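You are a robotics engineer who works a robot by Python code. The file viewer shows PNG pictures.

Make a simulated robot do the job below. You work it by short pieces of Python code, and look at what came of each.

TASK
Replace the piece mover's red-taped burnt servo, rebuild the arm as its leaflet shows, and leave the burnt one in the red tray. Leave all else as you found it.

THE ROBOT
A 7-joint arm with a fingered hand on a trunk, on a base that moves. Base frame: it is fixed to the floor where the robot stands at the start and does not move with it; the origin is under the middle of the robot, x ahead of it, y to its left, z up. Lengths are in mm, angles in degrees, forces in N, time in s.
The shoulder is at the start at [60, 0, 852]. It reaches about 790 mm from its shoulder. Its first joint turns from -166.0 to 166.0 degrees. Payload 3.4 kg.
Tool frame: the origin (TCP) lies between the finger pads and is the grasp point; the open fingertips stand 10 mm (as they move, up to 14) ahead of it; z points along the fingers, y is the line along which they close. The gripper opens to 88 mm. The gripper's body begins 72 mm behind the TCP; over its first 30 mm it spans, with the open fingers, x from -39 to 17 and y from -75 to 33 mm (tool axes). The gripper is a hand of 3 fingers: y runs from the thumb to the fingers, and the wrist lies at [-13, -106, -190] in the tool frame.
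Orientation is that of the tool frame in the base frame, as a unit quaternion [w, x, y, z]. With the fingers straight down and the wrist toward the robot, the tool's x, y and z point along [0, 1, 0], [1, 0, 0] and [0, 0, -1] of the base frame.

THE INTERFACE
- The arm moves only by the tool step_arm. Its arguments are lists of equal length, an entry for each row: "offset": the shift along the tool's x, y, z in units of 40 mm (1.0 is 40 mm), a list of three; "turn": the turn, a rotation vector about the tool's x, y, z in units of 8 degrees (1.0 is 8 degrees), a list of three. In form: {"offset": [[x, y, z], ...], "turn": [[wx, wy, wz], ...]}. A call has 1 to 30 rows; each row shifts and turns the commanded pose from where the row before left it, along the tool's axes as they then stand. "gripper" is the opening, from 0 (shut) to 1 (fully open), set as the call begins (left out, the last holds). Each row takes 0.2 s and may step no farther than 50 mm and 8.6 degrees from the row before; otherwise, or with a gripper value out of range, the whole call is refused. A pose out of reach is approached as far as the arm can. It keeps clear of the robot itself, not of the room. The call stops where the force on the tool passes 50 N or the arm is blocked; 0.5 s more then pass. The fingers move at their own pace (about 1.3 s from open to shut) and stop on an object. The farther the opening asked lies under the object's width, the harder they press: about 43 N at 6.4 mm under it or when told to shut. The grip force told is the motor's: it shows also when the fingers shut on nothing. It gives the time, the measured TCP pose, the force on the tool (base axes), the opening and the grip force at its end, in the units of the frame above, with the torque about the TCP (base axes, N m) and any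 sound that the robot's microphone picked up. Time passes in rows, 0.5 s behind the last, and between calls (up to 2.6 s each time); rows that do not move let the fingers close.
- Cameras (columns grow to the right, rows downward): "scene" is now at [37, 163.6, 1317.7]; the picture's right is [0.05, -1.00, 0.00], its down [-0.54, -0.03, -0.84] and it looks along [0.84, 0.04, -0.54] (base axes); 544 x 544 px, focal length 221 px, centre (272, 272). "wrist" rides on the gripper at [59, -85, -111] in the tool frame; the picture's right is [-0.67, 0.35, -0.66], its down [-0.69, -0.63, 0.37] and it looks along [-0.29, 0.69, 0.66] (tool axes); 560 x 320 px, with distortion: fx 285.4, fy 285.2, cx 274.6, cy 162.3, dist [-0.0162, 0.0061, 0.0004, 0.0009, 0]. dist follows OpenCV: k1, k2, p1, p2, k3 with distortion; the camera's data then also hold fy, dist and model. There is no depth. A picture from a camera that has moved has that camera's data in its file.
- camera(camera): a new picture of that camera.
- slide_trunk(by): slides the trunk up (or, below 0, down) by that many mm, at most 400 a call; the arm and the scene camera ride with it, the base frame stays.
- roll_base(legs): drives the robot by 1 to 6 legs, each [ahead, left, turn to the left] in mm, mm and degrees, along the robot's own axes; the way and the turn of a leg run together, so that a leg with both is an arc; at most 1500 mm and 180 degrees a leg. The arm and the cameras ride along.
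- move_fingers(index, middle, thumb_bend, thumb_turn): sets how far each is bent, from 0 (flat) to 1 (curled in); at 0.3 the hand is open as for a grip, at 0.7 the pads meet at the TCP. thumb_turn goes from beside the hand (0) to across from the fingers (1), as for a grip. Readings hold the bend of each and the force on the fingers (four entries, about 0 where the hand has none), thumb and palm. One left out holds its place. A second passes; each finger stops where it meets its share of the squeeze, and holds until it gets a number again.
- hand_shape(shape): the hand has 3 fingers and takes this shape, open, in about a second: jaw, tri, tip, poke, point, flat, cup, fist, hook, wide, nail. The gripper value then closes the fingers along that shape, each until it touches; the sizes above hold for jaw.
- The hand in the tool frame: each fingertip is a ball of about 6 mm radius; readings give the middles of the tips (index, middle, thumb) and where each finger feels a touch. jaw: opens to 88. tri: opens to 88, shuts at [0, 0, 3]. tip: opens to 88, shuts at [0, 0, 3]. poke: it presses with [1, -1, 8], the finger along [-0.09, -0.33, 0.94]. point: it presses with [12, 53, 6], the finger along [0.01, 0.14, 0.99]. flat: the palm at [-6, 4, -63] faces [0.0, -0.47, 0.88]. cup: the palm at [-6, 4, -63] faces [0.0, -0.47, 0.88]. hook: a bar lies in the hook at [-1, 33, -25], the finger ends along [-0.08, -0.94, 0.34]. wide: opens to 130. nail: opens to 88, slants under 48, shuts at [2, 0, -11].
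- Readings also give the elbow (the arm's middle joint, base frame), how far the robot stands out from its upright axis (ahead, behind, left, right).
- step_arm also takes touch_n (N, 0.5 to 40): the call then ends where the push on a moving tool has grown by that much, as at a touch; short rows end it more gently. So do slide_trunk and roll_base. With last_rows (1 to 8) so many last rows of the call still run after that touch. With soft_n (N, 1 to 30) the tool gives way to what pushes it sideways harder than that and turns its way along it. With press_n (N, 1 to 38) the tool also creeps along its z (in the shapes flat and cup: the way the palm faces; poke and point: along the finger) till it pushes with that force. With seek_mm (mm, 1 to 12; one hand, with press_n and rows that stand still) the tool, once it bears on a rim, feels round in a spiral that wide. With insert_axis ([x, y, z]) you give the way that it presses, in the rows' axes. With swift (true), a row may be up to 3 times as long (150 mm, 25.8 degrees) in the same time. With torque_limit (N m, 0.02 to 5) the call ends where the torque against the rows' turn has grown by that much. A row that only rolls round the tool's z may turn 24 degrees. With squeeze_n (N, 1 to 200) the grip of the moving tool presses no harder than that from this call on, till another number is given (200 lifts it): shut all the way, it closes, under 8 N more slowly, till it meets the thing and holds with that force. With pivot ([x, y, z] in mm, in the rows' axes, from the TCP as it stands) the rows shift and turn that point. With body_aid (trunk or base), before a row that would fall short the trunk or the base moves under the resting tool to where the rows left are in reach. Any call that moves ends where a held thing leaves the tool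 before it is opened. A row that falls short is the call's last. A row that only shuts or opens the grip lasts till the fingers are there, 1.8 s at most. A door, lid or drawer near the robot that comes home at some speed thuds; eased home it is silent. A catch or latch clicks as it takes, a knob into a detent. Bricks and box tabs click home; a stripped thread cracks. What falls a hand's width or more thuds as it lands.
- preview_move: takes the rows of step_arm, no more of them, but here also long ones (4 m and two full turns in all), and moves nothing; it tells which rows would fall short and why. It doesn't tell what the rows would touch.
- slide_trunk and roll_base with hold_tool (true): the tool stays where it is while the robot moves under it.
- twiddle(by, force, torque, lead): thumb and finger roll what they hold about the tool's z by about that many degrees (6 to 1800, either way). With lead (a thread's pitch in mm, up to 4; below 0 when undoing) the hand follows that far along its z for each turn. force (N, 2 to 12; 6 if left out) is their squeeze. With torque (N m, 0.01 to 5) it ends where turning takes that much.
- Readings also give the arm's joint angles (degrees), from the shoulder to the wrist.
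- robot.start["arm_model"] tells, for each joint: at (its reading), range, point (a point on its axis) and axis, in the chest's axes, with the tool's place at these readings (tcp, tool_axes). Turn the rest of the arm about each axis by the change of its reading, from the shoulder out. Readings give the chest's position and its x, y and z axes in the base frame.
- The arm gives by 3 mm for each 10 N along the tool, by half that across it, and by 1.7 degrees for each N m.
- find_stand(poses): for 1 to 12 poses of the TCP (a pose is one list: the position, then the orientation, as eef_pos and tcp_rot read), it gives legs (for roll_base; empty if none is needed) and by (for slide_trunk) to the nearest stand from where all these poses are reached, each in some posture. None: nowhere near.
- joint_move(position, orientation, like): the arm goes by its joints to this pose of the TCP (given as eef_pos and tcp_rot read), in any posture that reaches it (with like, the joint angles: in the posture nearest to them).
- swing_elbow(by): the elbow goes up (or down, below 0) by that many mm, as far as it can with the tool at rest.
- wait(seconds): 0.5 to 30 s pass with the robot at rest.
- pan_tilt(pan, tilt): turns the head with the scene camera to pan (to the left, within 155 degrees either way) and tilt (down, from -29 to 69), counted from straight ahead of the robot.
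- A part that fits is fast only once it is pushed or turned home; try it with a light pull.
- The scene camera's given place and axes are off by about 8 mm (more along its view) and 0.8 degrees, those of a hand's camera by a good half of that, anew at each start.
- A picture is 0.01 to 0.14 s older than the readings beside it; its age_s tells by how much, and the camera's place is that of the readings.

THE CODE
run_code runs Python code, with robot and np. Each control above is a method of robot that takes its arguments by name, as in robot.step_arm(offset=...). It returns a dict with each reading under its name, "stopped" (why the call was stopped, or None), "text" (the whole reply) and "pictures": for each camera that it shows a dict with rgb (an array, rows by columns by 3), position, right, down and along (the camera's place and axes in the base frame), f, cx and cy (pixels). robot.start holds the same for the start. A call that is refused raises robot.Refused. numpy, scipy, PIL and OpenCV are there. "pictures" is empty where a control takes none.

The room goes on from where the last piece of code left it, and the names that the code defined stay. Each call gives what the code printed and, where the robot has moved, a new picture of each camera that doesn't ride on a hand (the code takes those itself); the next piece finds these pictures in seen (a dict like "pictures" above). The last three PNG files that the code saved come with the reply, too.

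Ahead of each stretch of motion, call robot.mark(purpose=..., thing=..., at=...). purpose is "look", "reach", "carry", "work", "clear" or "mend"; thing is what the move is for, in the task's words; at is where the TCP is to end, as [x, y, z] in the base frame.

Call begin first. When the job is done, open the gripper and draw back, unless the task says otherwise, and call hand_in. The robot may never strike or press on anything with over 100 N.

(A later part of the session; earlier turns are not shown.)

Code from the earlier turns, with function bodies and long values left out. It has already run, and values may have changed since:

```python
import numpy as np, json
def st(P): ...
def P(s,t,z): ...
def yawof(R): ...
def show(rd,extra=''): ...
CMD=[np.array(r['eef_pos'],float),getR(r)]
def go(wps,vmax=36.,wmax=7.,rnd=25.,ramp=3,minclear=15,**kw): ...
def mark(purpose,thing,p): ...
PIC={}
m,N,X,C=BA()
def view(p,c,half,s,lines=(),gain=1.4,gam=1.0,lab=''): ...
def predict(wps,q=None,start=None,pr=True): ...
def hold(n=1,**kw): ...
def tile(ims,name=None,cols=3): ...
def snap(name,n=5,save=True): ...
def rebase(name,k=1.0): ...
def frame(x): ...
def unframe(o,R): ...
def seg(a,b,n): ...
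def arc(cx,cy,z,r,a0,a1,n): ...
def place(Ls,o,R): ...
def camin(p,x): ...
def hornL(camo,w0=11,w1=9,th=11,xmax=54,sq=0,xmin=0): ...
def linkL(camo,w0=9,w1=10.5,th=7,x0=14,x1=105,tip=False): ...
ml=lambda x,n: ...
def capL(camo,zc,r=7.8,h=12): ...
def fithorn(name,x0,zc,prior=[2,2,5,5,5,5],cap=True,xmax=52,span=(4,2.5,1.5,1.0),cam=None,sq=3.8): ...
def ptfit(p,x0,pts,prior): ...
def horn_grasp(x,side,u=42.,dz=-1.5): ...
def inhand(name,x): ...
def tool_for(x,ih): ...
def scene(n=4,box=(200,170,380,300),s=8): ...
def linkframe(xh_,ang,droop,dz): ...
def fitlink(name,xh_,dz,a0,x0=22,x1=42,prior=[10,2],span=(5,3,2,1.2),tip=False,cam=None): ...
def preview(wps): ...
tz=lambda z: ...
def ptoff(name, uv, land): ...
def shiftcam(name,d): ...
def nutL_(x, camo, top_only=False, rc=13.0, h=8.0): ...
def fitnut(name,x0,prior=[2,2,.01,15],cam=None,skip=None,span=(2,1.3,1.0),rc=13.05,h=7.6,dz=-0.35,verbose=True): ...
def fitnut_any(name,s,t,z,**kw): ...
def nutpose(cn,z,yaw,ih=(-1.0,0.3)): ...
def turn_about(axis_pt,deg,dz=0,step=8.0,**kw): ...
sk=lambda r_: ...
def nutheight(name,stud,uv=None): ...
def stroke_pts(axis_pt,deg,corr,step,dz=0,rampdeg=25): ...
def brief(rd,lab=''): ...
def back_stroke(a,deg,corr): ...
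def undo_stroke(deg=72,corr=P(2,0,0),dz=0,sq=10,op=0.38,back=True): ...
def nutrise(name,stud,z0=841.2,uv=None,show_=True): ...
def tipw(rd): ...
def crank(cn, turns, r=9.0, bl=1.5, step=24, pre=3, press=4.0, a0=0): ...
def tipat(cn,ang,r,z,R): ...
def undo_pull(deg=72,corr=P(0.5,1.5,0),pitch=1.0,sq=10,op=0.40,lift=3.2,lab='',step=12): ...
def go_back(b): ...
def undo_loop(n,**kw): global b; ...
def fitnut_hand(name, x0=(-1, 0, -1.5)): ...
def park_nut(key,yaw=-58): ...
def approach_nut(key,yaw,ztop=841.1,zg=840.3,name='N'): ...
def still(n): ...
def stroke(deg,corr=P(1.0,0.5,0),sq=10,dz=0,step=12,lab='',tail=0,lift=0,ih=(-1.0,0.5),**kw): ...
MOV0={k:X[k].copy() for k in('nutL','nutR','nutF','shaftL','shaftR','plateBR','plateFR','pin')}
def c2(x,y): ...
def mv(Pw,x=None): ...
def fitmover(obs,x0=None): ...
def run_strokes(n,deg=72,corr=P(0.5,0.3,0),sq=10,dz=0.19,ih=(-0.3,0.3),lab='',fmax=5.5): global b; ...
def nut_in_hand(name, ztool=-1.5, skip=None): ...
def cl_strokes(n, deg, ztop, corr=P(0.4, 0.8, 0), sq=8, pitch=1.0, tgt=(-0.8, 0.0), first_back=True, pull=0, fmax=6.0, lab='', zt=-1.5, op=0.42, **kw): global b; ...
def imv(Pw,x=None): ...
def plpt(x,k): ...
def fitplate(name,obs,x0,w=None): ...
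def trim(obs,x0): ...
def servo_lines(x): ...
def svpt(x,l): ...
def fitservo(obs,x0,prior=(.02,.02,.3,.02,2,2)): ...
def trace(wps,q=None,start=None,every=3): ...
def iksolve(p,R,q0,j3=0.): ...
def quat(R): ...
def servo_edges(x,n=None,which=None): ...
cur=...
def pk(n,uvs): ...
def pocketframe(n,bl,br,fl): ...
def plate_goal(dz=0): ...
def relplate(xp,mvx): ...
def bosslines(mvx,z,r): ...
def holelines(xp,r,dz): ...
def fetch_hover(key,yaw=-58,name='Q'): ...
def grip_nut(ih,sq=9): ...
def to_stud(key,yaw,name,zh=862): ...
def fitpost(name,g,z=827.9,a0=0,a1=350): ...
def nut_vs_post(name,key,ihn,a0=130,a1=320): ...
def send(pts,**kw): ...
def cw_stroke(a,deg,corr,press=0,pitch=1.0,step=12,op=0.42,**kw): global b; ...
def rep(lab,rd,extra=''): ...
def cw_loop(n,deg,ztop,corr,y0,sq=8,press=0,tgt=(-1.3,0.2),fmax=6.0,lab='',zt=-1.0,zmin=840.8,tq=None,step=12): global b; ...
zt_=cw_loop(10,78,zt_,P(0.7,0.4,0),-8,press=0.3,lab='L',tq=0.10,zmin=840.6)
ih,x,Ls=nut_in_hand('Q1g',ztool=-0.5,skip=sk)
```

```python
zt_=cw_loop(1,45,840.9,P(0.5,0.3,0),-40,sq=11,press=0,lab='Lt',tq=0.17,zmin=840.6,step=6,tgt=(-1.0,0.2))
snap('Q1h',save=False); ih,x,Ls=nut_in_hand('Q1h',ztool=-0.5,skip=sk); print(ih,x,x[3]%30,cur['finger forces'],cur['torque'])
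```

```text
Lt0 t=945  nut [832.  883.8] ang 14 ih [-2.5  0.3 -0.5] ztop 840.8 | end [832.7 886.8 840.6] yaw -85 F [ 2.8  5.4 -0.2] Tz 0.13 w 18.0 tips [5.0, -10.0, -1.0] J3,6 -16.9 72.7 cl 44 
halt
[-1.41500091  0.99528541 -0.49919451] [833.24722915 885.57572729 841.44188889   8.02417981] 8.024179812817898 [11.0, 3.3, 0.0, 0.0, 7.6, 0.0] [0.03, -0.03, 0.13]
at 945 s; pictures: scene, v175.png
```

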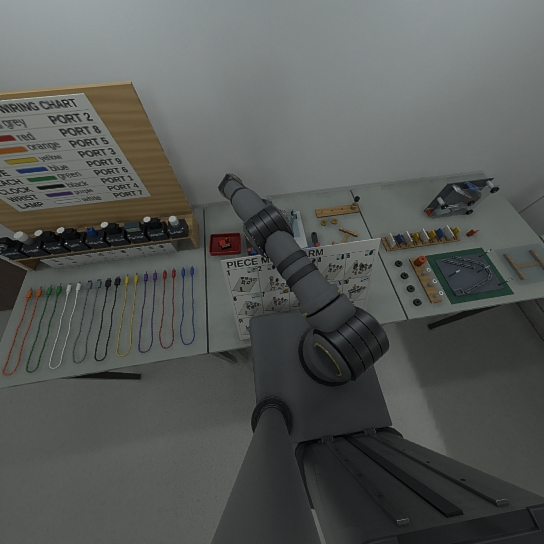

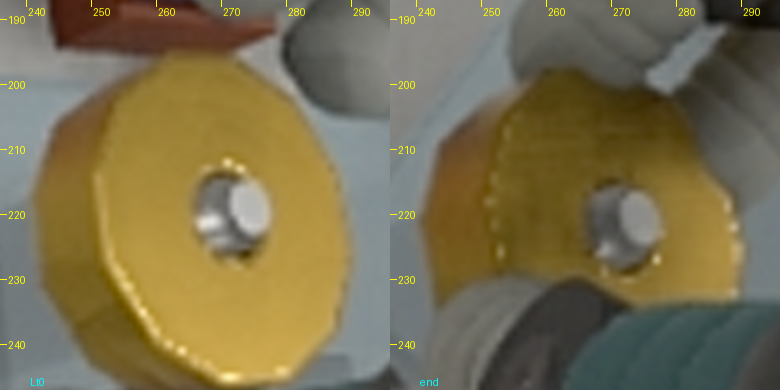

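```python
zt_=cw_loop(1,22,840.9,P(0.5,0.6,0),-62,sq=12,press=0,lab='Lu',tq=0.2,zmin=840.6,step=5.5,tgt=(-1.0,0.2))
snap('Q1i',save=False); ih,x,Ls=nut_in_hand('Q1i',ztool=-0.5,skip=sk); print(ih,x,x[3]%30,cur['finger forces'],cur['torque'],cur['fingertips'])
```

```text
Lu0 t=951  nut [831.1 884.1] ang 4 ih [-2.   0.3 -0.3] ztop 840.8 | end [830.8 885.  841.3] yaw -84 F [-2.6  3.3  0.7] Tz 0.16 w 16.3 tips [6.0, -8.0, -3.0] J3,6 -17.7 71.0 cl 49 
[-1.84880892  0.44868099 -0.50857324] [831.53827174 883.5357153  841.33368359   4.46322875] 4.463228753274156 [10.9, 3.2, 0.0, 0.1, 11.9, 0.0] [0.03, -0.05, 0.16] [[6.2, 14.5, 3.5], [-8.3, 15.2, 3.1], [-2.7, -16.4, 2.1]]
at 951 s; pictures: scene, v176.png
```

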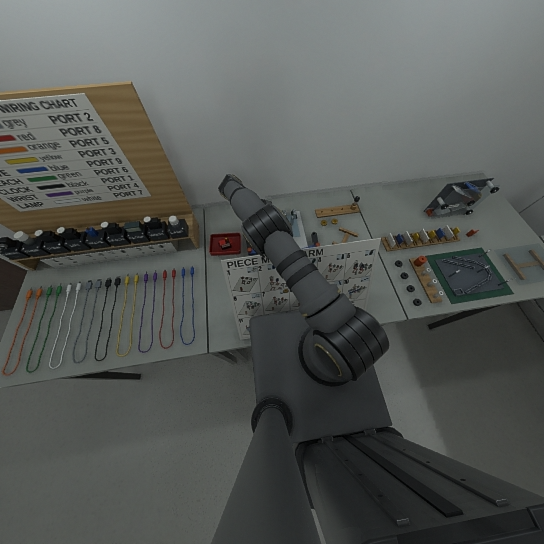

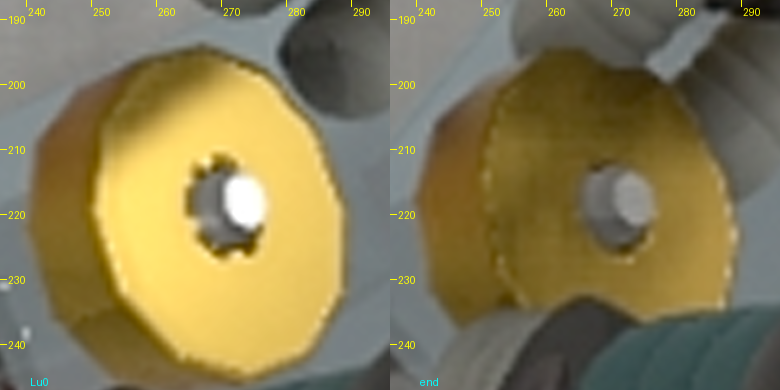

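```python
mark('clear','the left brass nut',CMD[0]+[0,0,35])
rd=hold(2,gripper=0.44); snap('Q1j',n=3,save=False); rebase('Q1j',0.8)
ih,x,Ls=nut_in_hand('Q1j',ztool=-0.5); print(ih.round(1),x.round(1))
ih=fetch_hover('nutR',name='Q2')
cn=mv(MOV0['nutR'])*[1,1,0]
for y in(-24,-30): 
    q=predict([(CMD[0]+[0,0,86],CMD[1]),nutpose(cn,880,y),nutpose(cn,843,y)]); predict([nutpose(cn,843,-100)],q=q,start=nutpose(cn,843,y))
```

```text
[-1.3 -0.2 -0.5] [831.1 883.7 841.9   4.5]
pred q [ -9.  64. -24.  82. -33.  19.  90.] elbow [ 896.2  600.6 1196.1] end {'up': 116, 'el': 90, 'fore': 86, 'hand': 164} worst {'up': 97, 'el': 53, 'fore': 80, 'hand': 154} err 0.0
 t=956.5 stop= None tcp [1070.8  871.6  805.8] yaw -58.4 zax [0. 0.] F [ 0.5  0.5 -0.6] Tq [ 0.02 -0.01  0.  ] w 37.5 grip 0.1 ff [0.1, 0.1, 0.0, 0.0, 0.0, 0.1]
   q [-9.7, 61.7, -24.2, 83.1, -31.0, 19.8, 87.0] elbow [ 894.2  594.2 1207.1] clear {'up': 124, 'el': 101, 'fore': 93, 'hand': 161} trunk 5.0 {}
Q2a nut [1074.26  870.96  790.5    16.15] ang 16.1 med 0.27
(array([ 0.6, -1.4,  0.3]), array([ 0.03,  0.  , -0.37]))
 t=958.6 stopped in row 7: the force on the tool changed by as much as was asked; the commanded pose now lies on the row's line, as far along as the tool got [1072.9  871.3  790.4] yaw -58 F [0.9 0.5 1.9] Tz 0.0 w 38.3 tips [[6.0, 26.0, 4.0], [-10.0, 25.0, 3.0], [-0.0, -26.0, 3.0]] q [-10.0, 65.0, -25.0, 82.0, -31.0, 18.0, 88.0]
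in hand [-4.4  2.2 -0.3] [1076.7  869.7  790.9   13.7] (array([-0.8,  0.4,  0.2]), array([-0.13, -0.02,  0.14]))
pred q [-19.  50. -21.  96. -41.   5.  73.] elbow [ 863.1  564.8 1255.2] end {'up': 161, 'el': 151, 'fore': 95, 'hand': 128} worst {'up': 119, 'el': 93, 'fore': 87, 'hand': 127} err 0.0
pred q [-21.  74. -25.  49. -11.  73. 114.] elbow [ 844.2  600.5 1154.1] end {'up': 87, 'el': 48, 'fore': 85, 'hand': 236} worst {'up': 87, 'el': 48, 'fore': 85, 'hand': 128} err 0.0
pred q [-21.  51. -22.  95. -40.  10.  78.] elbow [ 854.3  564.7 1251.6] end {'up': 159, 'el': 148, 'fore': 96, 'hand': 132} worst {'up': 119, 'el': 93, 'fore': 87, 'hand': 131} err 0.0
pred q [-21.  74. -24.  49. -12.  73. 115.] elbow [ 845.8  600.9 1154.8] end {'up': 88, 'el': 49, 'fore': 86, 'hand': 236} worst {'up': 88, 'el': 49, 'fore': 86, 'hand': 132} err 0.0
at 959 s; pictures: scene, v177.png
```

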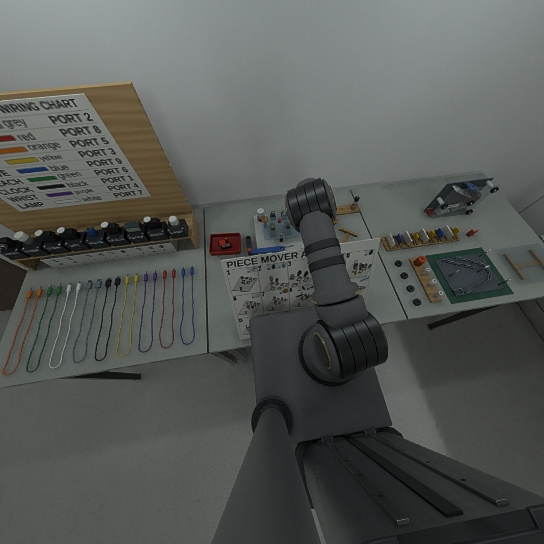

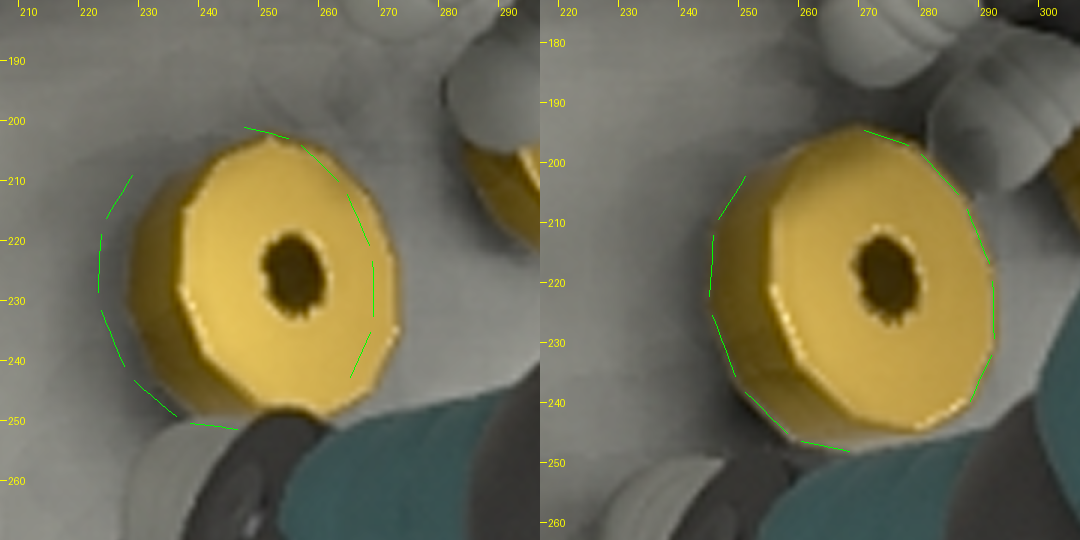

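```python
def grip_nut(ih,sq=9):
    p=CMD[0]+CMD[1]@np.array([(ih[0]+1.3)*.95,(ih[1]-0.5)*.95,-0.7])
    rd=send([(p,CMD[1].copy())]*2,gripper=0.0,squeeze_n=sq); brief(rd); print(rd['finger forces'])
    for i in range(2):
        if rd['finger forces'][4]<sq*0.7 or rd['gripper_width']>23: rd=hold(2); print(rd['finger forces'],rd['gripper_width'])
    return rd
rd=grip_nut(ih); snap('Q2c',save=False); print(st(C['Q2c']['tp']),rd.get('touch'))
to_stud('nutR',-26,'Q2d',zh=862)
ih,im=fitnut_hand('Q2d',x0=(-1.8,1.0,-0.3)); print(ih); IHN=ih
d,im2=nut_vs_post('Q2d','nutR',IHN); tile([im,im2])
```

```text
t=959.6 None [1076.   870.3  791.6] yaw -58 F [-0.3  0.  -0.6] Tz 0.02 w 19.2 tips [[6.0, 15.0, 5.0], [-9.0, 14.0, 4.0], [0.0, -19.0, 3.0]] q [-9.0, 64.0, -25.0, 82.0, -31.0, 18.0, 88.0]
[0.3, 1.2, 0.0, 0.1, 1.1, 0.0]
[4.2, 2.1, 0.0, 0.0, 6.6, 0.0] 19.6
[1076.5  870.3  791.3] [[5.1, 12.5, 3.3], [-7.3, 9.9, 3.8], [0.7, -13.4, 2.4]]
pred q [-20.  50. -21.  96. -41.   7.  75.] elbow [ 859.7  564.9 1254.1] end {'up': 160, 'el': 150, 'fore': 95, 'hand': 129} worst {'up': 119, 'el': 95, 'fore': 87, 'hand': 129} err 0.0
 t=963.3 stop= None tcp [940.6 880.7 861.4] yaw -25.9 zax [0.002 0.002] F [ 0.7 -0.9 -0.6] Tq [-0.01  0.03 -0.04] w 19.3 grip 9.4 ff [5.2, 2.6, 0.1, 0.0, 7.9, 0.0]
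   q [-18.6, 46.7, -20.0, 96.6, -38.4, 8.5, 70.5] elbow [ 867.3  556.1 1268.4] clear {'up': 167, 'el': 163, 'fore': 103, 'hand': 129} trunk 5.0 {'touch': [[5.0, 12.0, 2.8], [-6.9, 9.4, 2.7], [0.8, -12.8, 2.1]]}
(array([ 0.7, -0.6, -0.3]), array([ 0.08, -0.2 ,  0.17]))
nutL [-26.6 144.3]; nutR [245.6 224.8]; nutF [ 72.1 439.3]; shaftL [  0.9 299.8]; shaftR [190.8 314.3]; knob [136.1 225.7]; micro [123.  109.6]; plateBL [-63.9  38.9]; plateBR [256.7 175.3]; Q2d nut [940.71 880.95 862.   -13.08] ang 16.9 med 0.17
hole [940.9 880.9]
[ 0.06103541 -0.0291619  -0.34976876]
fit [941.08 881.32] n 25 med 0.13
post [941.1 881.3] nut [940.8 880.9 862. ] d [0.3 0.4 0. ]
at 963 s; pictures: scene, v178.png, v179.png
```

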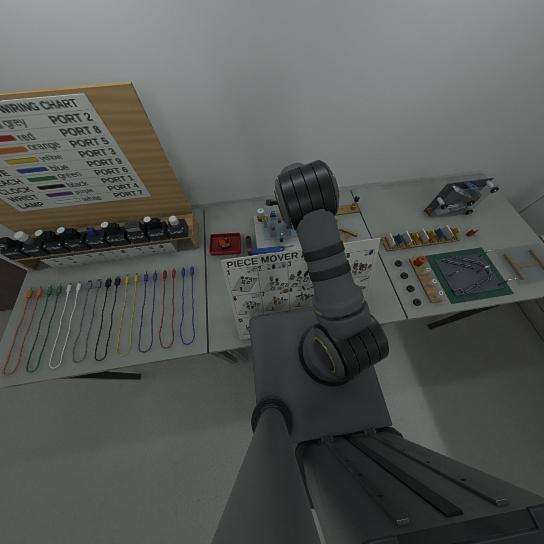

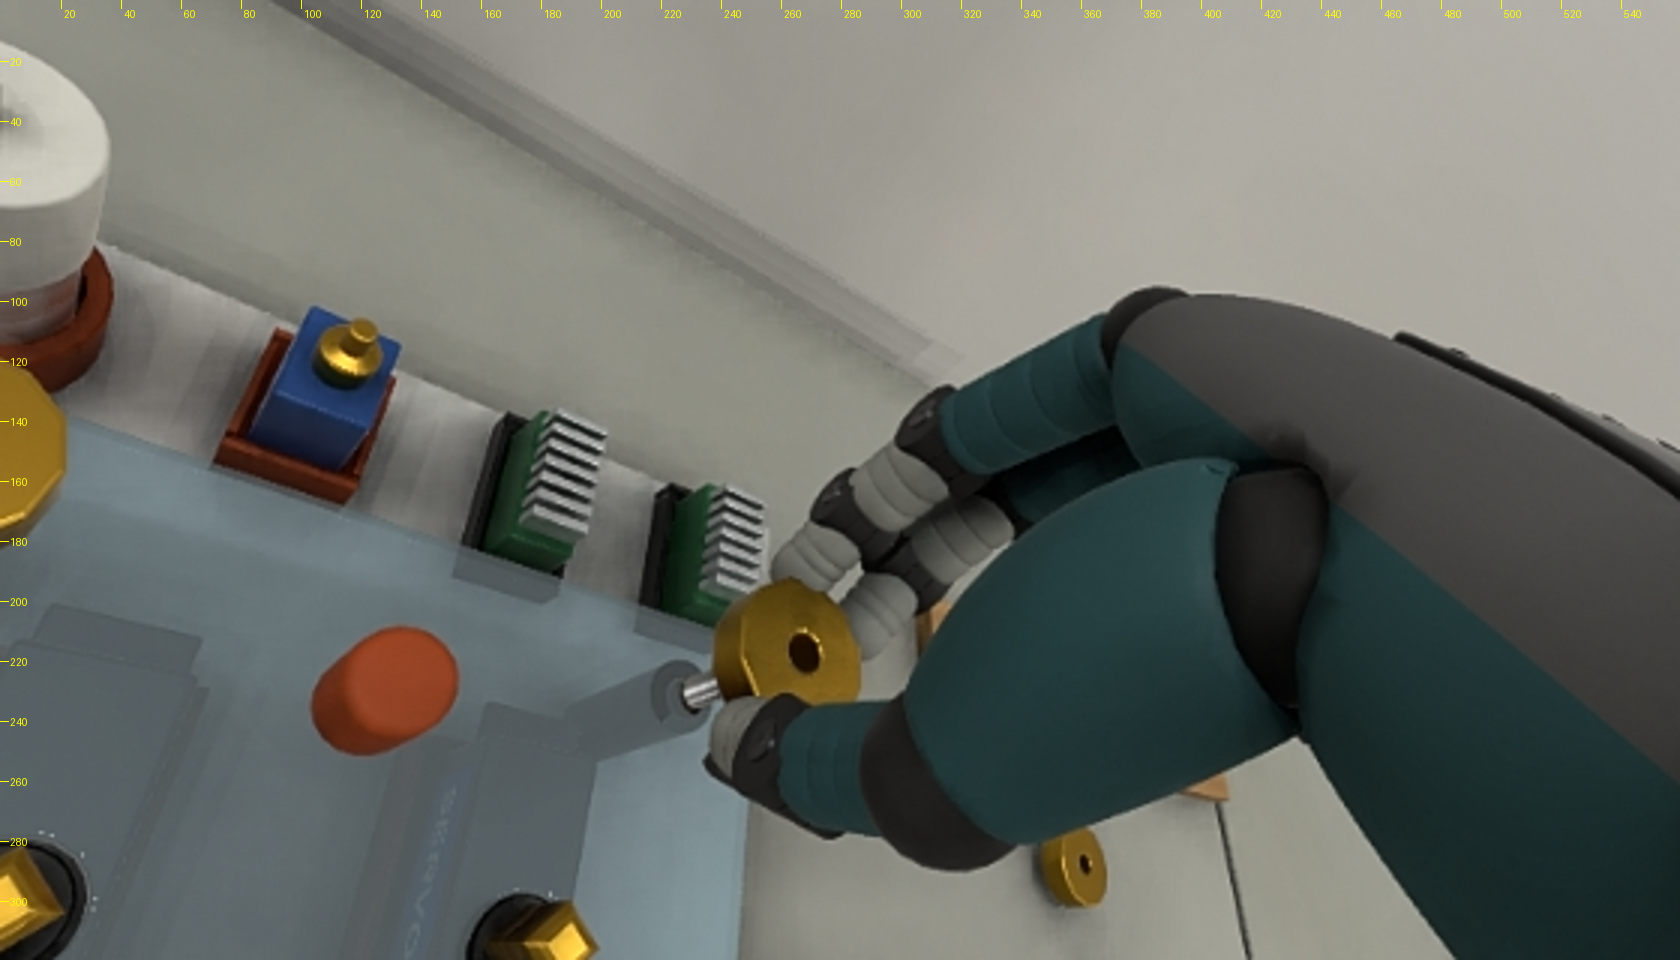

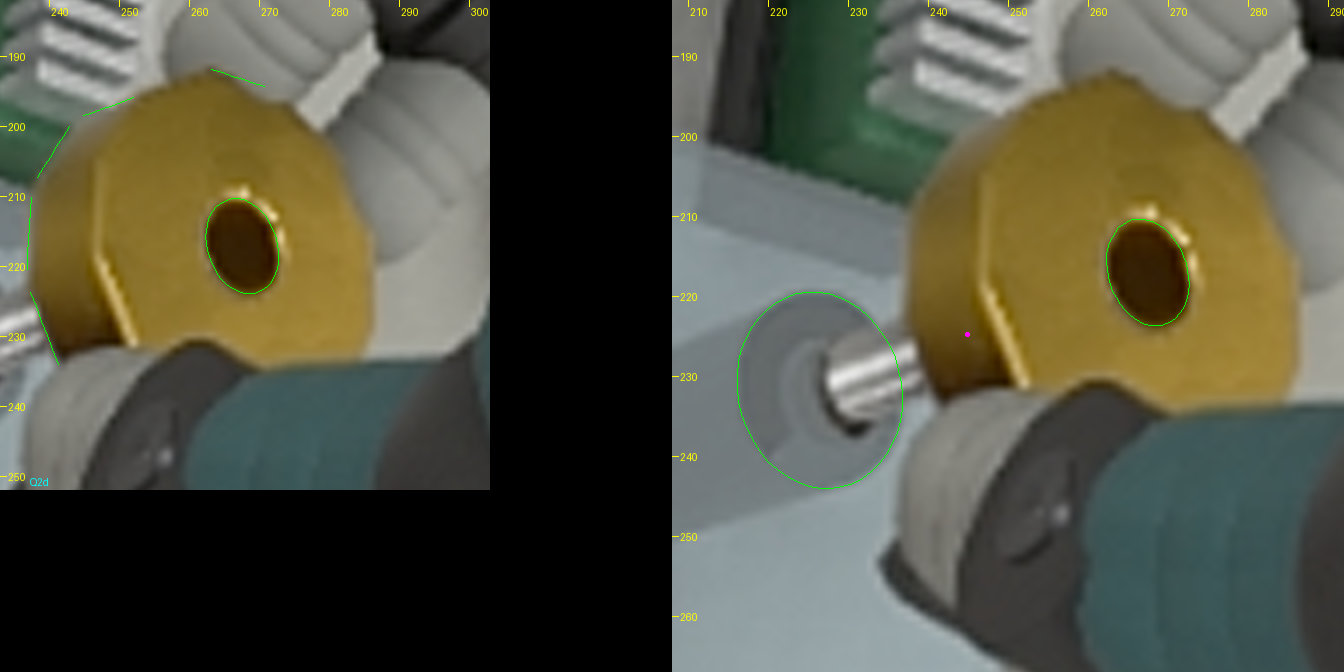

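```python
IHN=np.array([-0.3,0.45,0.3])
def put_on(key,name,d0):
    rd=go([(CMD[0]+d0+[0,0,-5],CMD[1]),(CMD[0]+d0+[0,0,-8.5],CMD[1])],vmax=3.5,ramp=1,rnd=1,touch_n=2); brief(rd)
    snap(name+'e',save=False); d,im=nut_vs_post(name+'e',key,IHN)
    if rd['stopped'] or np.linalg.norm(d)>2.5: tile([im]); return
    p=CMD[0]+d*0.9
    rd=send([(p+[0,0,-z],CMD[1].copy()) for z in(0,1,2,3,4.5,6,7.5,9,10.5,11.5)],touch_n=3); brief(rd); print(rd.get('sound'))
    snap(name+'f',save=False); print(st(C[name+'f']['tp'])); tile([im,view(C[name+'f'],(250,225),42,8,[],gam=.7)])
put_on('nutR','Q2',P(-0.2,0.2,0))
```

```text
t=964.4 None [940.3 881.4 853.8] yaw -26 F [ 0.6  0.4 -0.6] Tz -0.02 w 19.3 tips [[6.0, 15.0, 4.0], [-9.0, 14.0, 3.0], [0.0, -17.0, 3.0]] q [-19.0, 48.0, -21.0, 96.0, -38.0, 8.0, 71.0]
fit [941.46 881.37] n 23 med 0.13
post [941.5 881.4] nut [941.  882.1 854.1] d [ 0.4 -0.7  0. ]
 t=966.8 stopped in row 10: the force on the tool changed by as much as was asked; the commanded pose now lies on the row's line, as far along as the tool got [941.5 880.8 845. ] yaw -26 F [ 0.9  1.8 -0.5] Tz 0.0 w 18.9 tips [[5.0, 16.0, 4.0], [-9.0, 14.0, 3.0], [-0.0, -16.0, 2.0]] q [-20.0, 50.0, -22.0, 96.0, -38.0, 6.0, 72.0]
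None
[941.  880.9 845.1]
at 967 s; pictures: scene, v180.png
```

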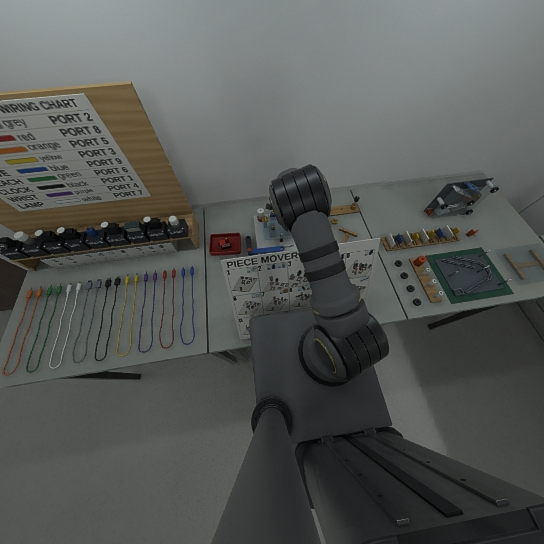

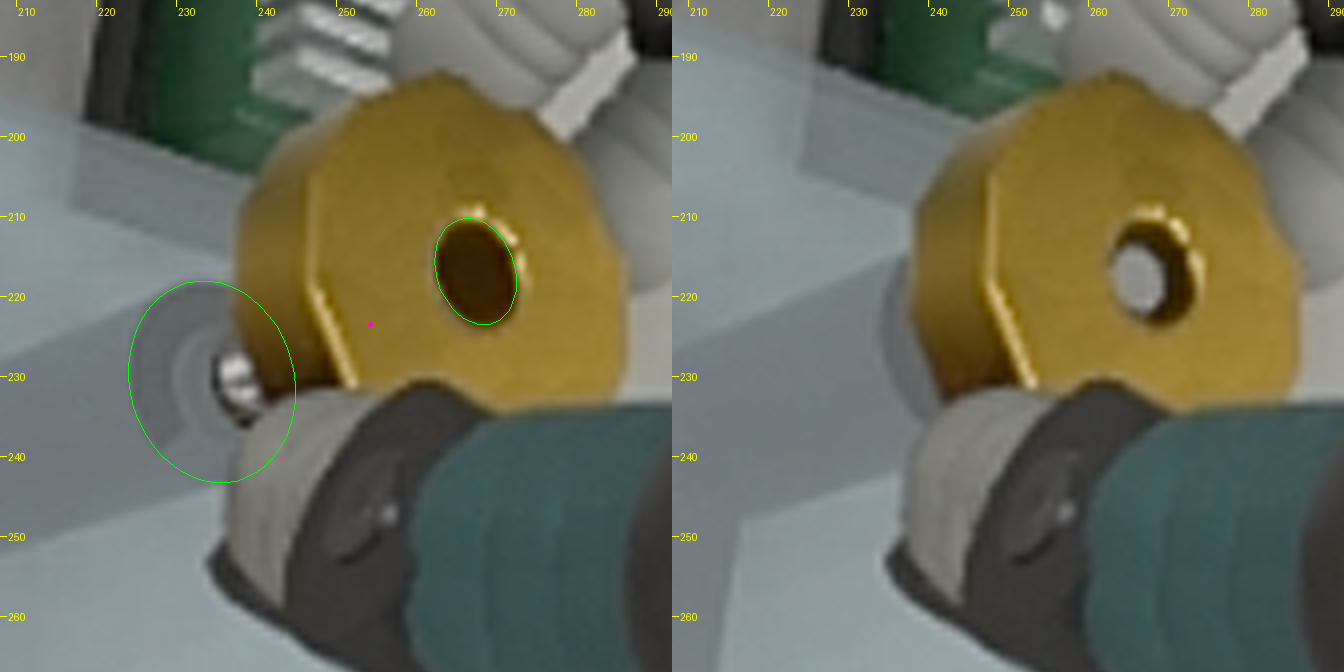

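```python
mark('work','the right brass nut (screw it on)',CMD[0])
a=CMD[0]+CMD[1]@np.array([-0.3,0.4,0])
rd,done=cw_stroke(a,74,P(0.3,0.5,0),press=1.5,step=9); mf,cl=rep('R0',rd)
ZH=[0.]
if np.hypot(*mf[:2])<6 and cl>30: zt_=cw_loop(3,76,844.9,P(0.4,0.3,0),-24,press=1.2,lab='R')
```

```text
R0 t=969   | end [940.1 881.4 844.2] yaw -100 F [ 1.2 -1.3  1. ] Tz 0.01 w 18.4 tips [5.0, -9.0, -0.0] J3,6 -28.2 72.9 cl 45 
R0 t=975  nut [942.  880.9] ang 4 ih [-1.6  1.3 -0. ] ztop 844.7 | end [941.9 881.9 842.4] yaw -100 F [-0.6 -2.3  0.8] Tz 0.06 w 17.4 tips [6.0, -8.0, -1.0] J3,6 -28.1 73.2 cl 44 
R1 t=982  nut [940.8 881.1] ang 26 ih [-1.4  0.1 -0.8] ztop 844.5 | end [942.3 883.2 843. ] yaw -100 F [-0.4  0.3  0.2] Tz 0.01 w 15.7 tips [5.0, -9.0, 1.0] J3,6 -28.5 72.8 cl 44 
R2 t=988  nut [940.2 881. ] ang 20 ih [-1.1 -0.3 -0.8] ztop 844.3 | end [942.3 883.1 843.1] yaw -100 F [-0.5 -2.3  1.4] Tz 0.01 w 19.9 tips [6.0, -9.0, 1.0] J3,6 -30.2 72.7 cl 44
at 988 s; pictures: scene, v181.png
```

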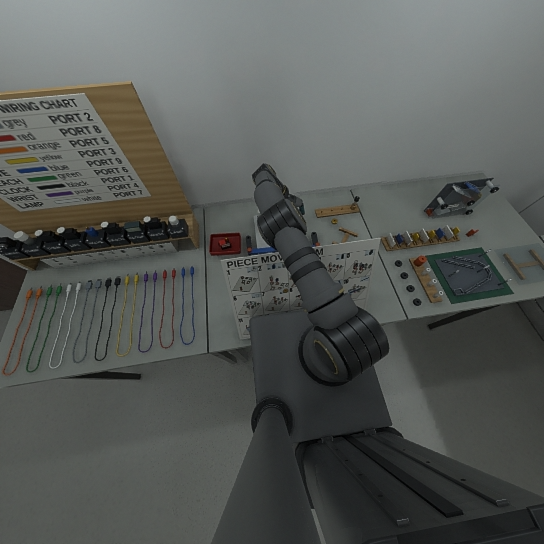

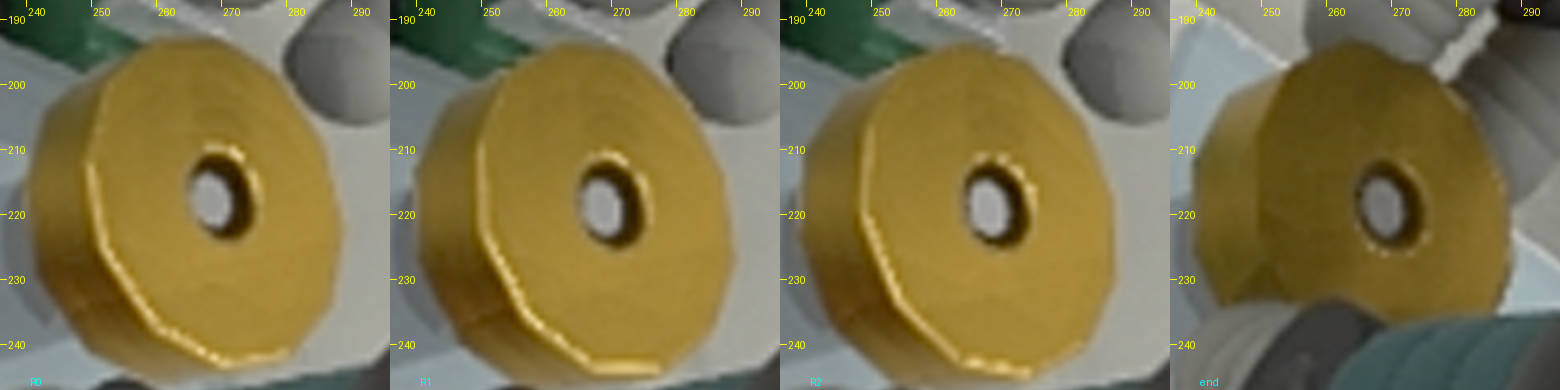

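```python
cn=P(941,881,0)
q=predict([nutpose(cn,843,-12)]); predict([nutpose(cn,843,-100)],q=q,start=nutpose(cn,843,-12))
if abs(q[4])<62: zt_=cw_loop(8,88,zt_,P(0.3,0.1,0),-12,press=0.4,lab='R',tq=0.10,zmin=840.6)
```

```text
pred q [-10.  48. -13.  97. -41.  -1.  56.] elbow [ 892.8  565.8 1262.2] end {'up': 164, 'el': 158, 'fore': 95, 'hand': 123} worst {'up': 87, 'el': 46, 'fore': 82, 'hand': 123} err 0.0
pred q [-24.  76. -32.  49.  -4.  72. 112.] elbow [ 836.1  597.9 1149. ] end {'up': 84, 'el': 43, 'fore': 79, 'hand': 236} worst {'up': 84, 'el': 43, 'fore': 79, 'hand': 123} err 0.0
R0 t=996  nut [940.8 881.7] ang 6 ih [-0.4 -0.5 -0.8] ztop 844.1 | end [941.2 882.4 843.1] yaw -100 F [-0.9 -1.1  0.9] Tz -0.02 w 18.4 tips [5.0, -9.0, 0.0] J3,6 -31.4 72.5 cl 45 
R1 t=1002  nut [940.6 881.4] ang 13 ih [-1.  -0.1 -0.5] ztop 843.8 | end [941.8 881.6 842.9] yaw -100 F [0.7 3.3 0.5] Tz 0.04 w 19.0 tips [5.0, -9.0, 1.0] J3,6 -32.8 71.8 cl 45 
R2 t=1009  nut [940.  880.6] ang 21 ih [-0.9 -0.2 -0.3] ztop 843.6 | end [940.7 881.1 842.9] yaw -100 F [2.4 4.5 0.8] Tz 0.03 w 20.2 tips [5.0, -10.0, 1.0] J3,6 -34.4 72.9 cl 39 
R3 t=1017  nut [941.  880.8] ang 26 ih [-1.6  0.2 -0.2] ztop 843.4 | end [941.8 883.  842.4] yaw -100 F [-1.4  1.1  1.1] Tz 0.04 w 17.6 tips [5.0, -10.0, -0.0] J3,6 -37.2 72.4 cl 39 
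R4 t=1024  nut [940.1 881.3] ang 27 ih [-0.2 -0.   0.1] ztop 843.1 | end [941.5 882.2 842.3] yaw -100 F [3.6 3.  0.6] Tz 0.02 w 17.1 tips [6.0, -9.0, 0.0] J3,6 -38.0 72.3 cl 37 
R5 t=1030  nut [941.3 880.5] ang 5 ih [-2.5  0.7 -0.1] ztop 842.9 | end [943.2 881.9 842. ] yaw -100 F [-0.3  0.3  0.8] Tz 0.04 w 19.8 tips [6.0, -9.0, 0.0] J3,6 -39.6 72.4 cl 34 
R6 t=1037  nut [939.9 881.2] ang 17 ih [-1.8  0.6 -0.2] ztop 842.7 | end [941.6 883.7 843. ] yaw -100 F [-0.2 -0.9 -0.3] Tz 0.06 w 19.2 tips [6.0, -9.0, -2.0] J3,6 -41.2 72.6 cl 32 
R7 t=1044  nut [941.4 881.8] ang 29 ih [-1.2  0.9 -0.1] ztop 842.4 | end [939.9 883.  842.1] yaw -100 F [-0.5  0.9  1.9] Tz 0.01 w 18.9 tips [6.0, -10.0, 0.0] J3,6 -42.7 72.9 cl 30
at 1044 s; pictures: scene, v182.png
```

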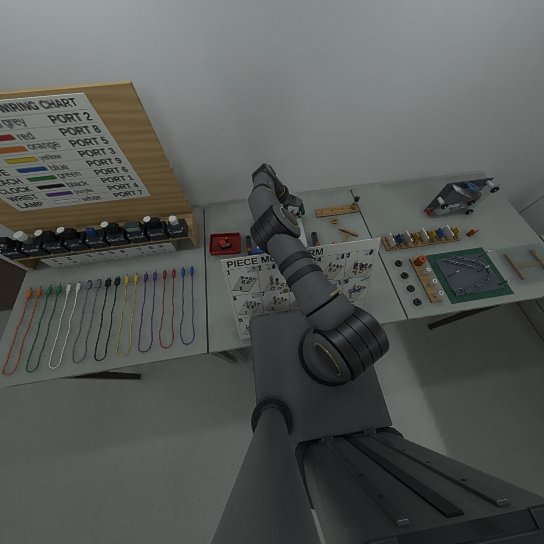

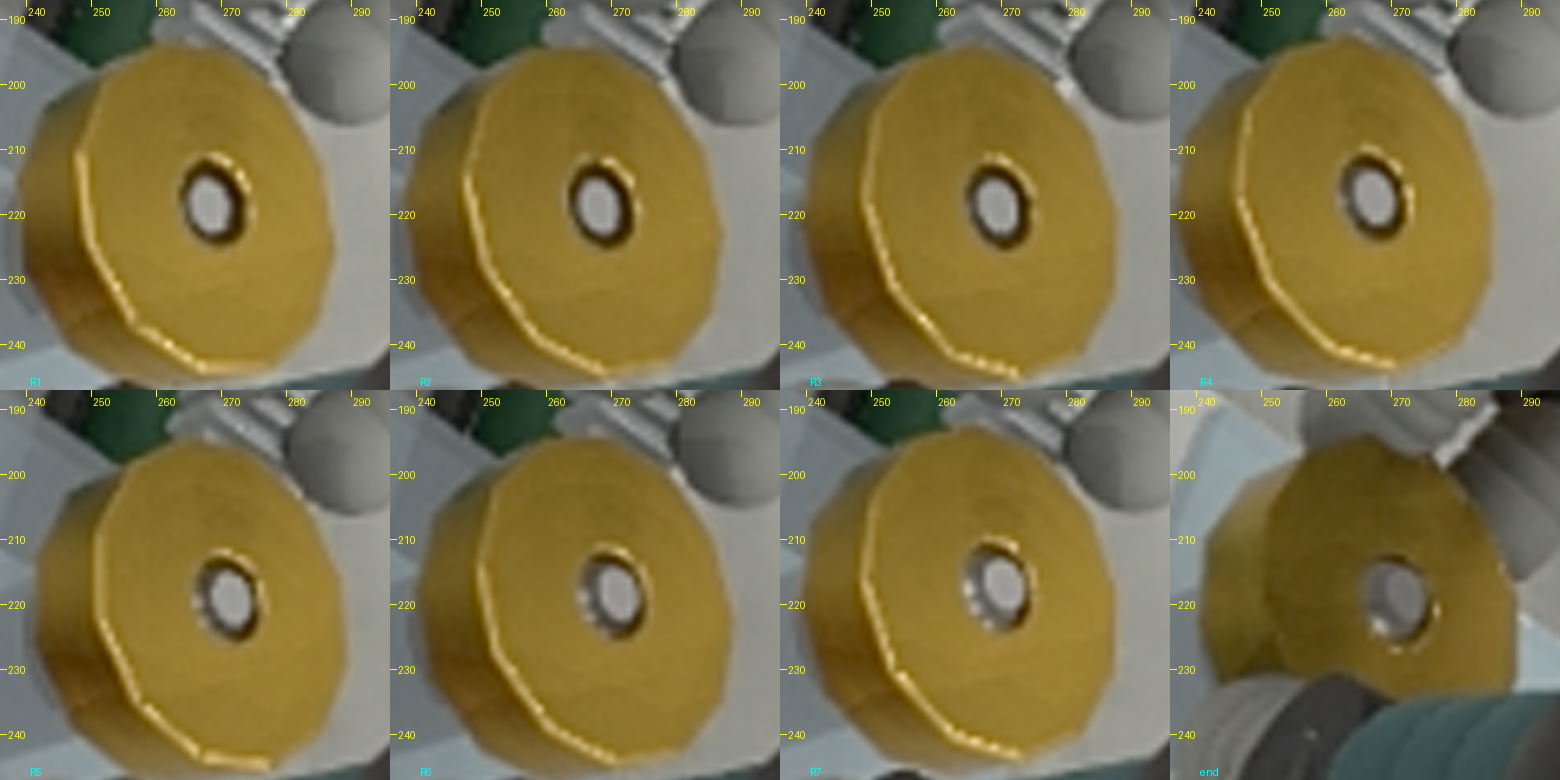

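```python
rd=hold(1,gripper=0.42)
rd=robot.swing_elbow(by=20); cur=rd; show(rd)
zt_=cw_loop(9,84,zt_,P(0.4,0.3,0),-16,press=0.3,lab='R',tq=0.11,zmin=840.6)
```

```text
t=1046.7 stop= None tcp [941.3 882.9 841.4] yaw -100.0 zax [0.001 0.002] F [-0.5 -0.1  1.4] Tq [ 0.03 -0.    0.  ] w 35.0 grip 0.0 ff [0.1, 0.1, 0.0, 0.1, 0.0, 0.0]
   q [-20.8, 74.9, -25.7, 47.9, -10.2, 72.8, 114.3] elbow [ 845.2  599.9 1150. ] clear {'up': 86, 'el': 45, 'fore': 83, 'hand': 237} trunk 8.0 {}
R0 t=1052  nut [940.8 881.4] ang 1 ih [-0.8  0.8  0. ] ztop 842.2 | end [941.6 883.3 841.2] yaw -100 F [1.2 4.2 1.3] Tz 0.02 w 19.0 tips [5.0, -9.0, -0.0] J3,6 -24.9 72.8 cl 46 
R1 t=1059  nut [941.4 880.5] ang 10 ih [-1.   0.1  0.1] ztop 842.0 | end [941.8 882.6 841.6] yaw -100 F [2.6 2.3 0.6] Tz 0.04 w 15.5 tips [6.0, -9.0, -0.0] J3,6 -25.9 73.2 cl 43 
R2 t=1065  nut [941.7 880.7] ang 24 ih [-2.   1.5 -0.4] ztop 841.8 | end [941.8 883.8 841. ] yaw -100 F [0.5 0.4 0.4] Tz 0.04 w 17.4 tips [6.0, -9.0, 0.0] J3,6 -27.4 73.5 cl 40 
R3 t=1071  nut [941.5 880.6] ang 11 ih [-1.5 -0.6 -0.7] ztop 841.6 | end [942.1 881.9 841.3] yaw -100 F [-0.9 -1.4  0.9] Tz 0.02 w 15.8 tips [5.0, -8.0, -0.0] J3,6 -28.0 72.4 cl 44 
R4 t=1078  nut [941.4 881.9] ang 18 ih [-0.9  0.8 -1. ] ztop 841.3 | end [941.6 882.6 840.3] yaw -100 F [ 2.  -2.   0.7] Tz 0.06 w 19.2 tips [5.0, -9.0, 0.0] J3,6 -28.4 73.0 cl 41 
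R5 t=1084  nut [940.8 880.8] ang 1 ih [-1.1  0.  -1.1] ztop 841.1 | end [942.5 884.1 841.6] yaw -100 F [0.2 4.2 1.6] Tz 0.1 w 18.1 tips [6.0, -9.0, 1.0] J3,6 -30.8 72.8 cl 40 
R6 t=1092  nut [941.2 881.2] ang 7 ih [-1.2  0.2 -0.9] ztop 840.9 | end [942.2 882.9 839.5] yaw -100 F [-1.3  2.9  1.5] Tz 0.12 w 20.9 tips [5.0, -10.0, 0.0] J3,6 -32.2 72.0 cl 40 
R7 t=1098 stopped in row 4: the torque grew by the amount asked; the c nut [941.5 881.5] ang 14 ih [-0.8  0.  -0.9] ztop 840.8 | end [940.9 884.3 841.5] yaw -51 F [-1.6 -0.3 -0.8] Tz 0.12 w 10.3 tips [6.0, -9.0, -2.0] J3,6 -31.2 24.5 cl 94 
halt
at 1098 s; pictures: scene, v183.png
```

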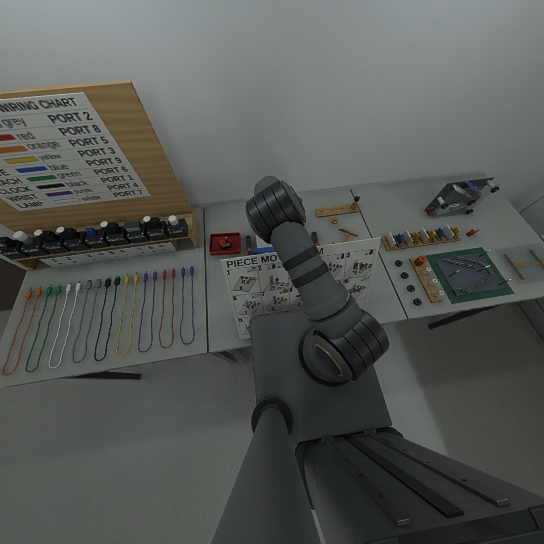

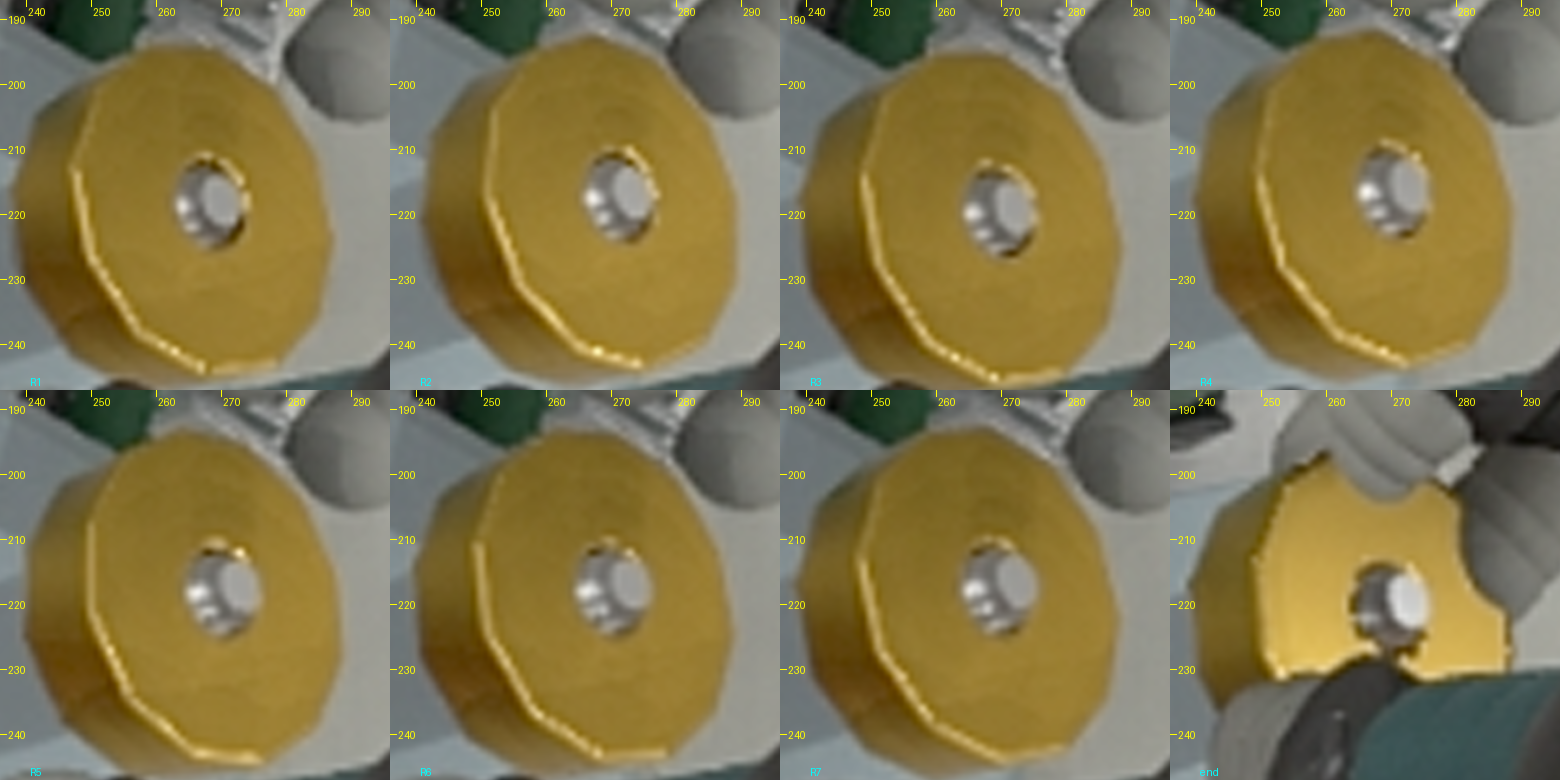

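```python
snap('Q2g',save=False); ih,x,Ls=nut_in_hand('Q2g',ztool=-0.3,skip=sk); print(ih.round(1),x.round(1),x[3]%30)
a=CMD[0]+CMD[1]@np.array([ih[0],ih[1],0])
rd,done=cw_stroke(a,40,P(0.2,0.2,0),step=5,torque_limit=0.07,squeeze_n=11); rep('Rt',rd,'done %.0f'%done)
snap('Q2h',save=False); ih,x,Ls=nut_in_hand('Q2h',ztool=-0.3,skip=sk); print(ih.round(1),x.round(1),x[3]%30,cur['finger forces'])
tile([view(C[k],(266,217),30,8,[],gam=.7) for k in('Q2g','Q2h')])
```

```text
[-1.8 -0.6 -0.3] [941.3 882.  841.5   4.2] 4.213185430524237
Rt t=1100 stopped in row 5: the torque grew by the amount asked; the c done 21 | end [941.3 884.3 841.7] yaw -71 F [-1.2 -2.  -0.3] Tz 0.13 w 8.4 tips [6.0, -10.0, -2.0] J3,6 -33.2 43.4 cl 92 
[-1.6 -0.3 -0.3] [942.1 882.7 841.6 -16.2] 13.794995755949643 [9.9, 3.9, 0.0, 0.1, 13.4, 0.0]
at 1100 s; pictures: scene, v184.png
```

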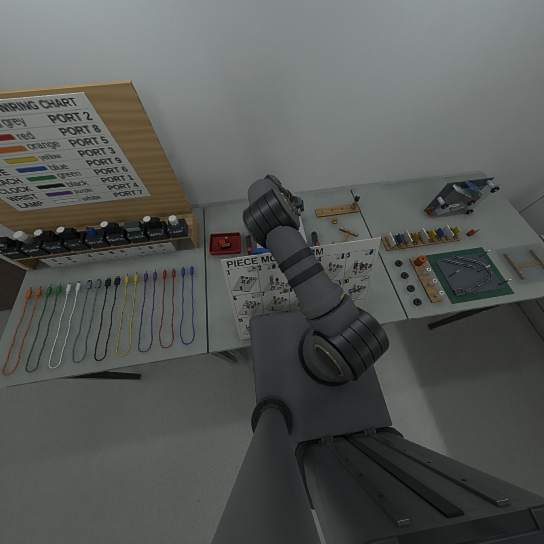

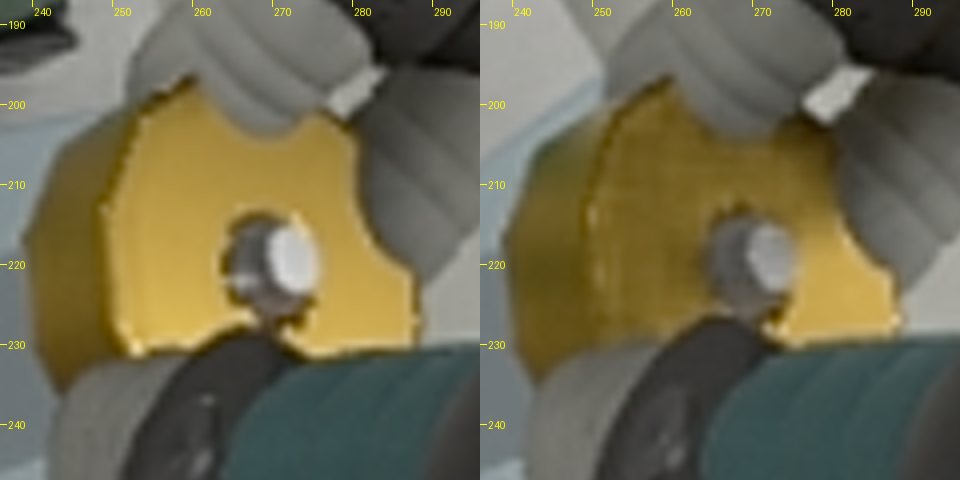

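```python
a=CMD[0]+CMD[1]@np.array([-1.6,-0.3,0])
rd,done=cw_stroke(a,27,P(-0.1,-0.2,0),step=4.5,torque_limit=0.09); rep('Rt',rd,'done %.0f'%done)
snap('Q2i',save=False); ih,x,Ls=nut_in_hand('Q2i',ztool=-0.3,skip=sk); print(ih.round(1),x.round(1),x[3]%30,cur['finger forces'])
tile([view(C[k],(266,217),30,8,[],gam=.7) for k in('Q2h','Q2i')])
```

```text
Rt t=1102 stopped in row 5: the torque grew by the amount asked; the c done 16 | end [941.8 883.4 840.7] yaw -87 F [ 0.6 -0.4 -1.1] Tz 0.2 w 9.8 tips [7.0, -10.0, -2.0] J3,6 -33.8 59.1 cl 64 
[ 1.2  0.9 -0.3] [942.  884.5 841.    5.8] 5.7898805183963935 [10.1, 4.7, 0.0, 0.1, 15.6, 0.0]
at 1102 s; pictures: scene, v185.png
```

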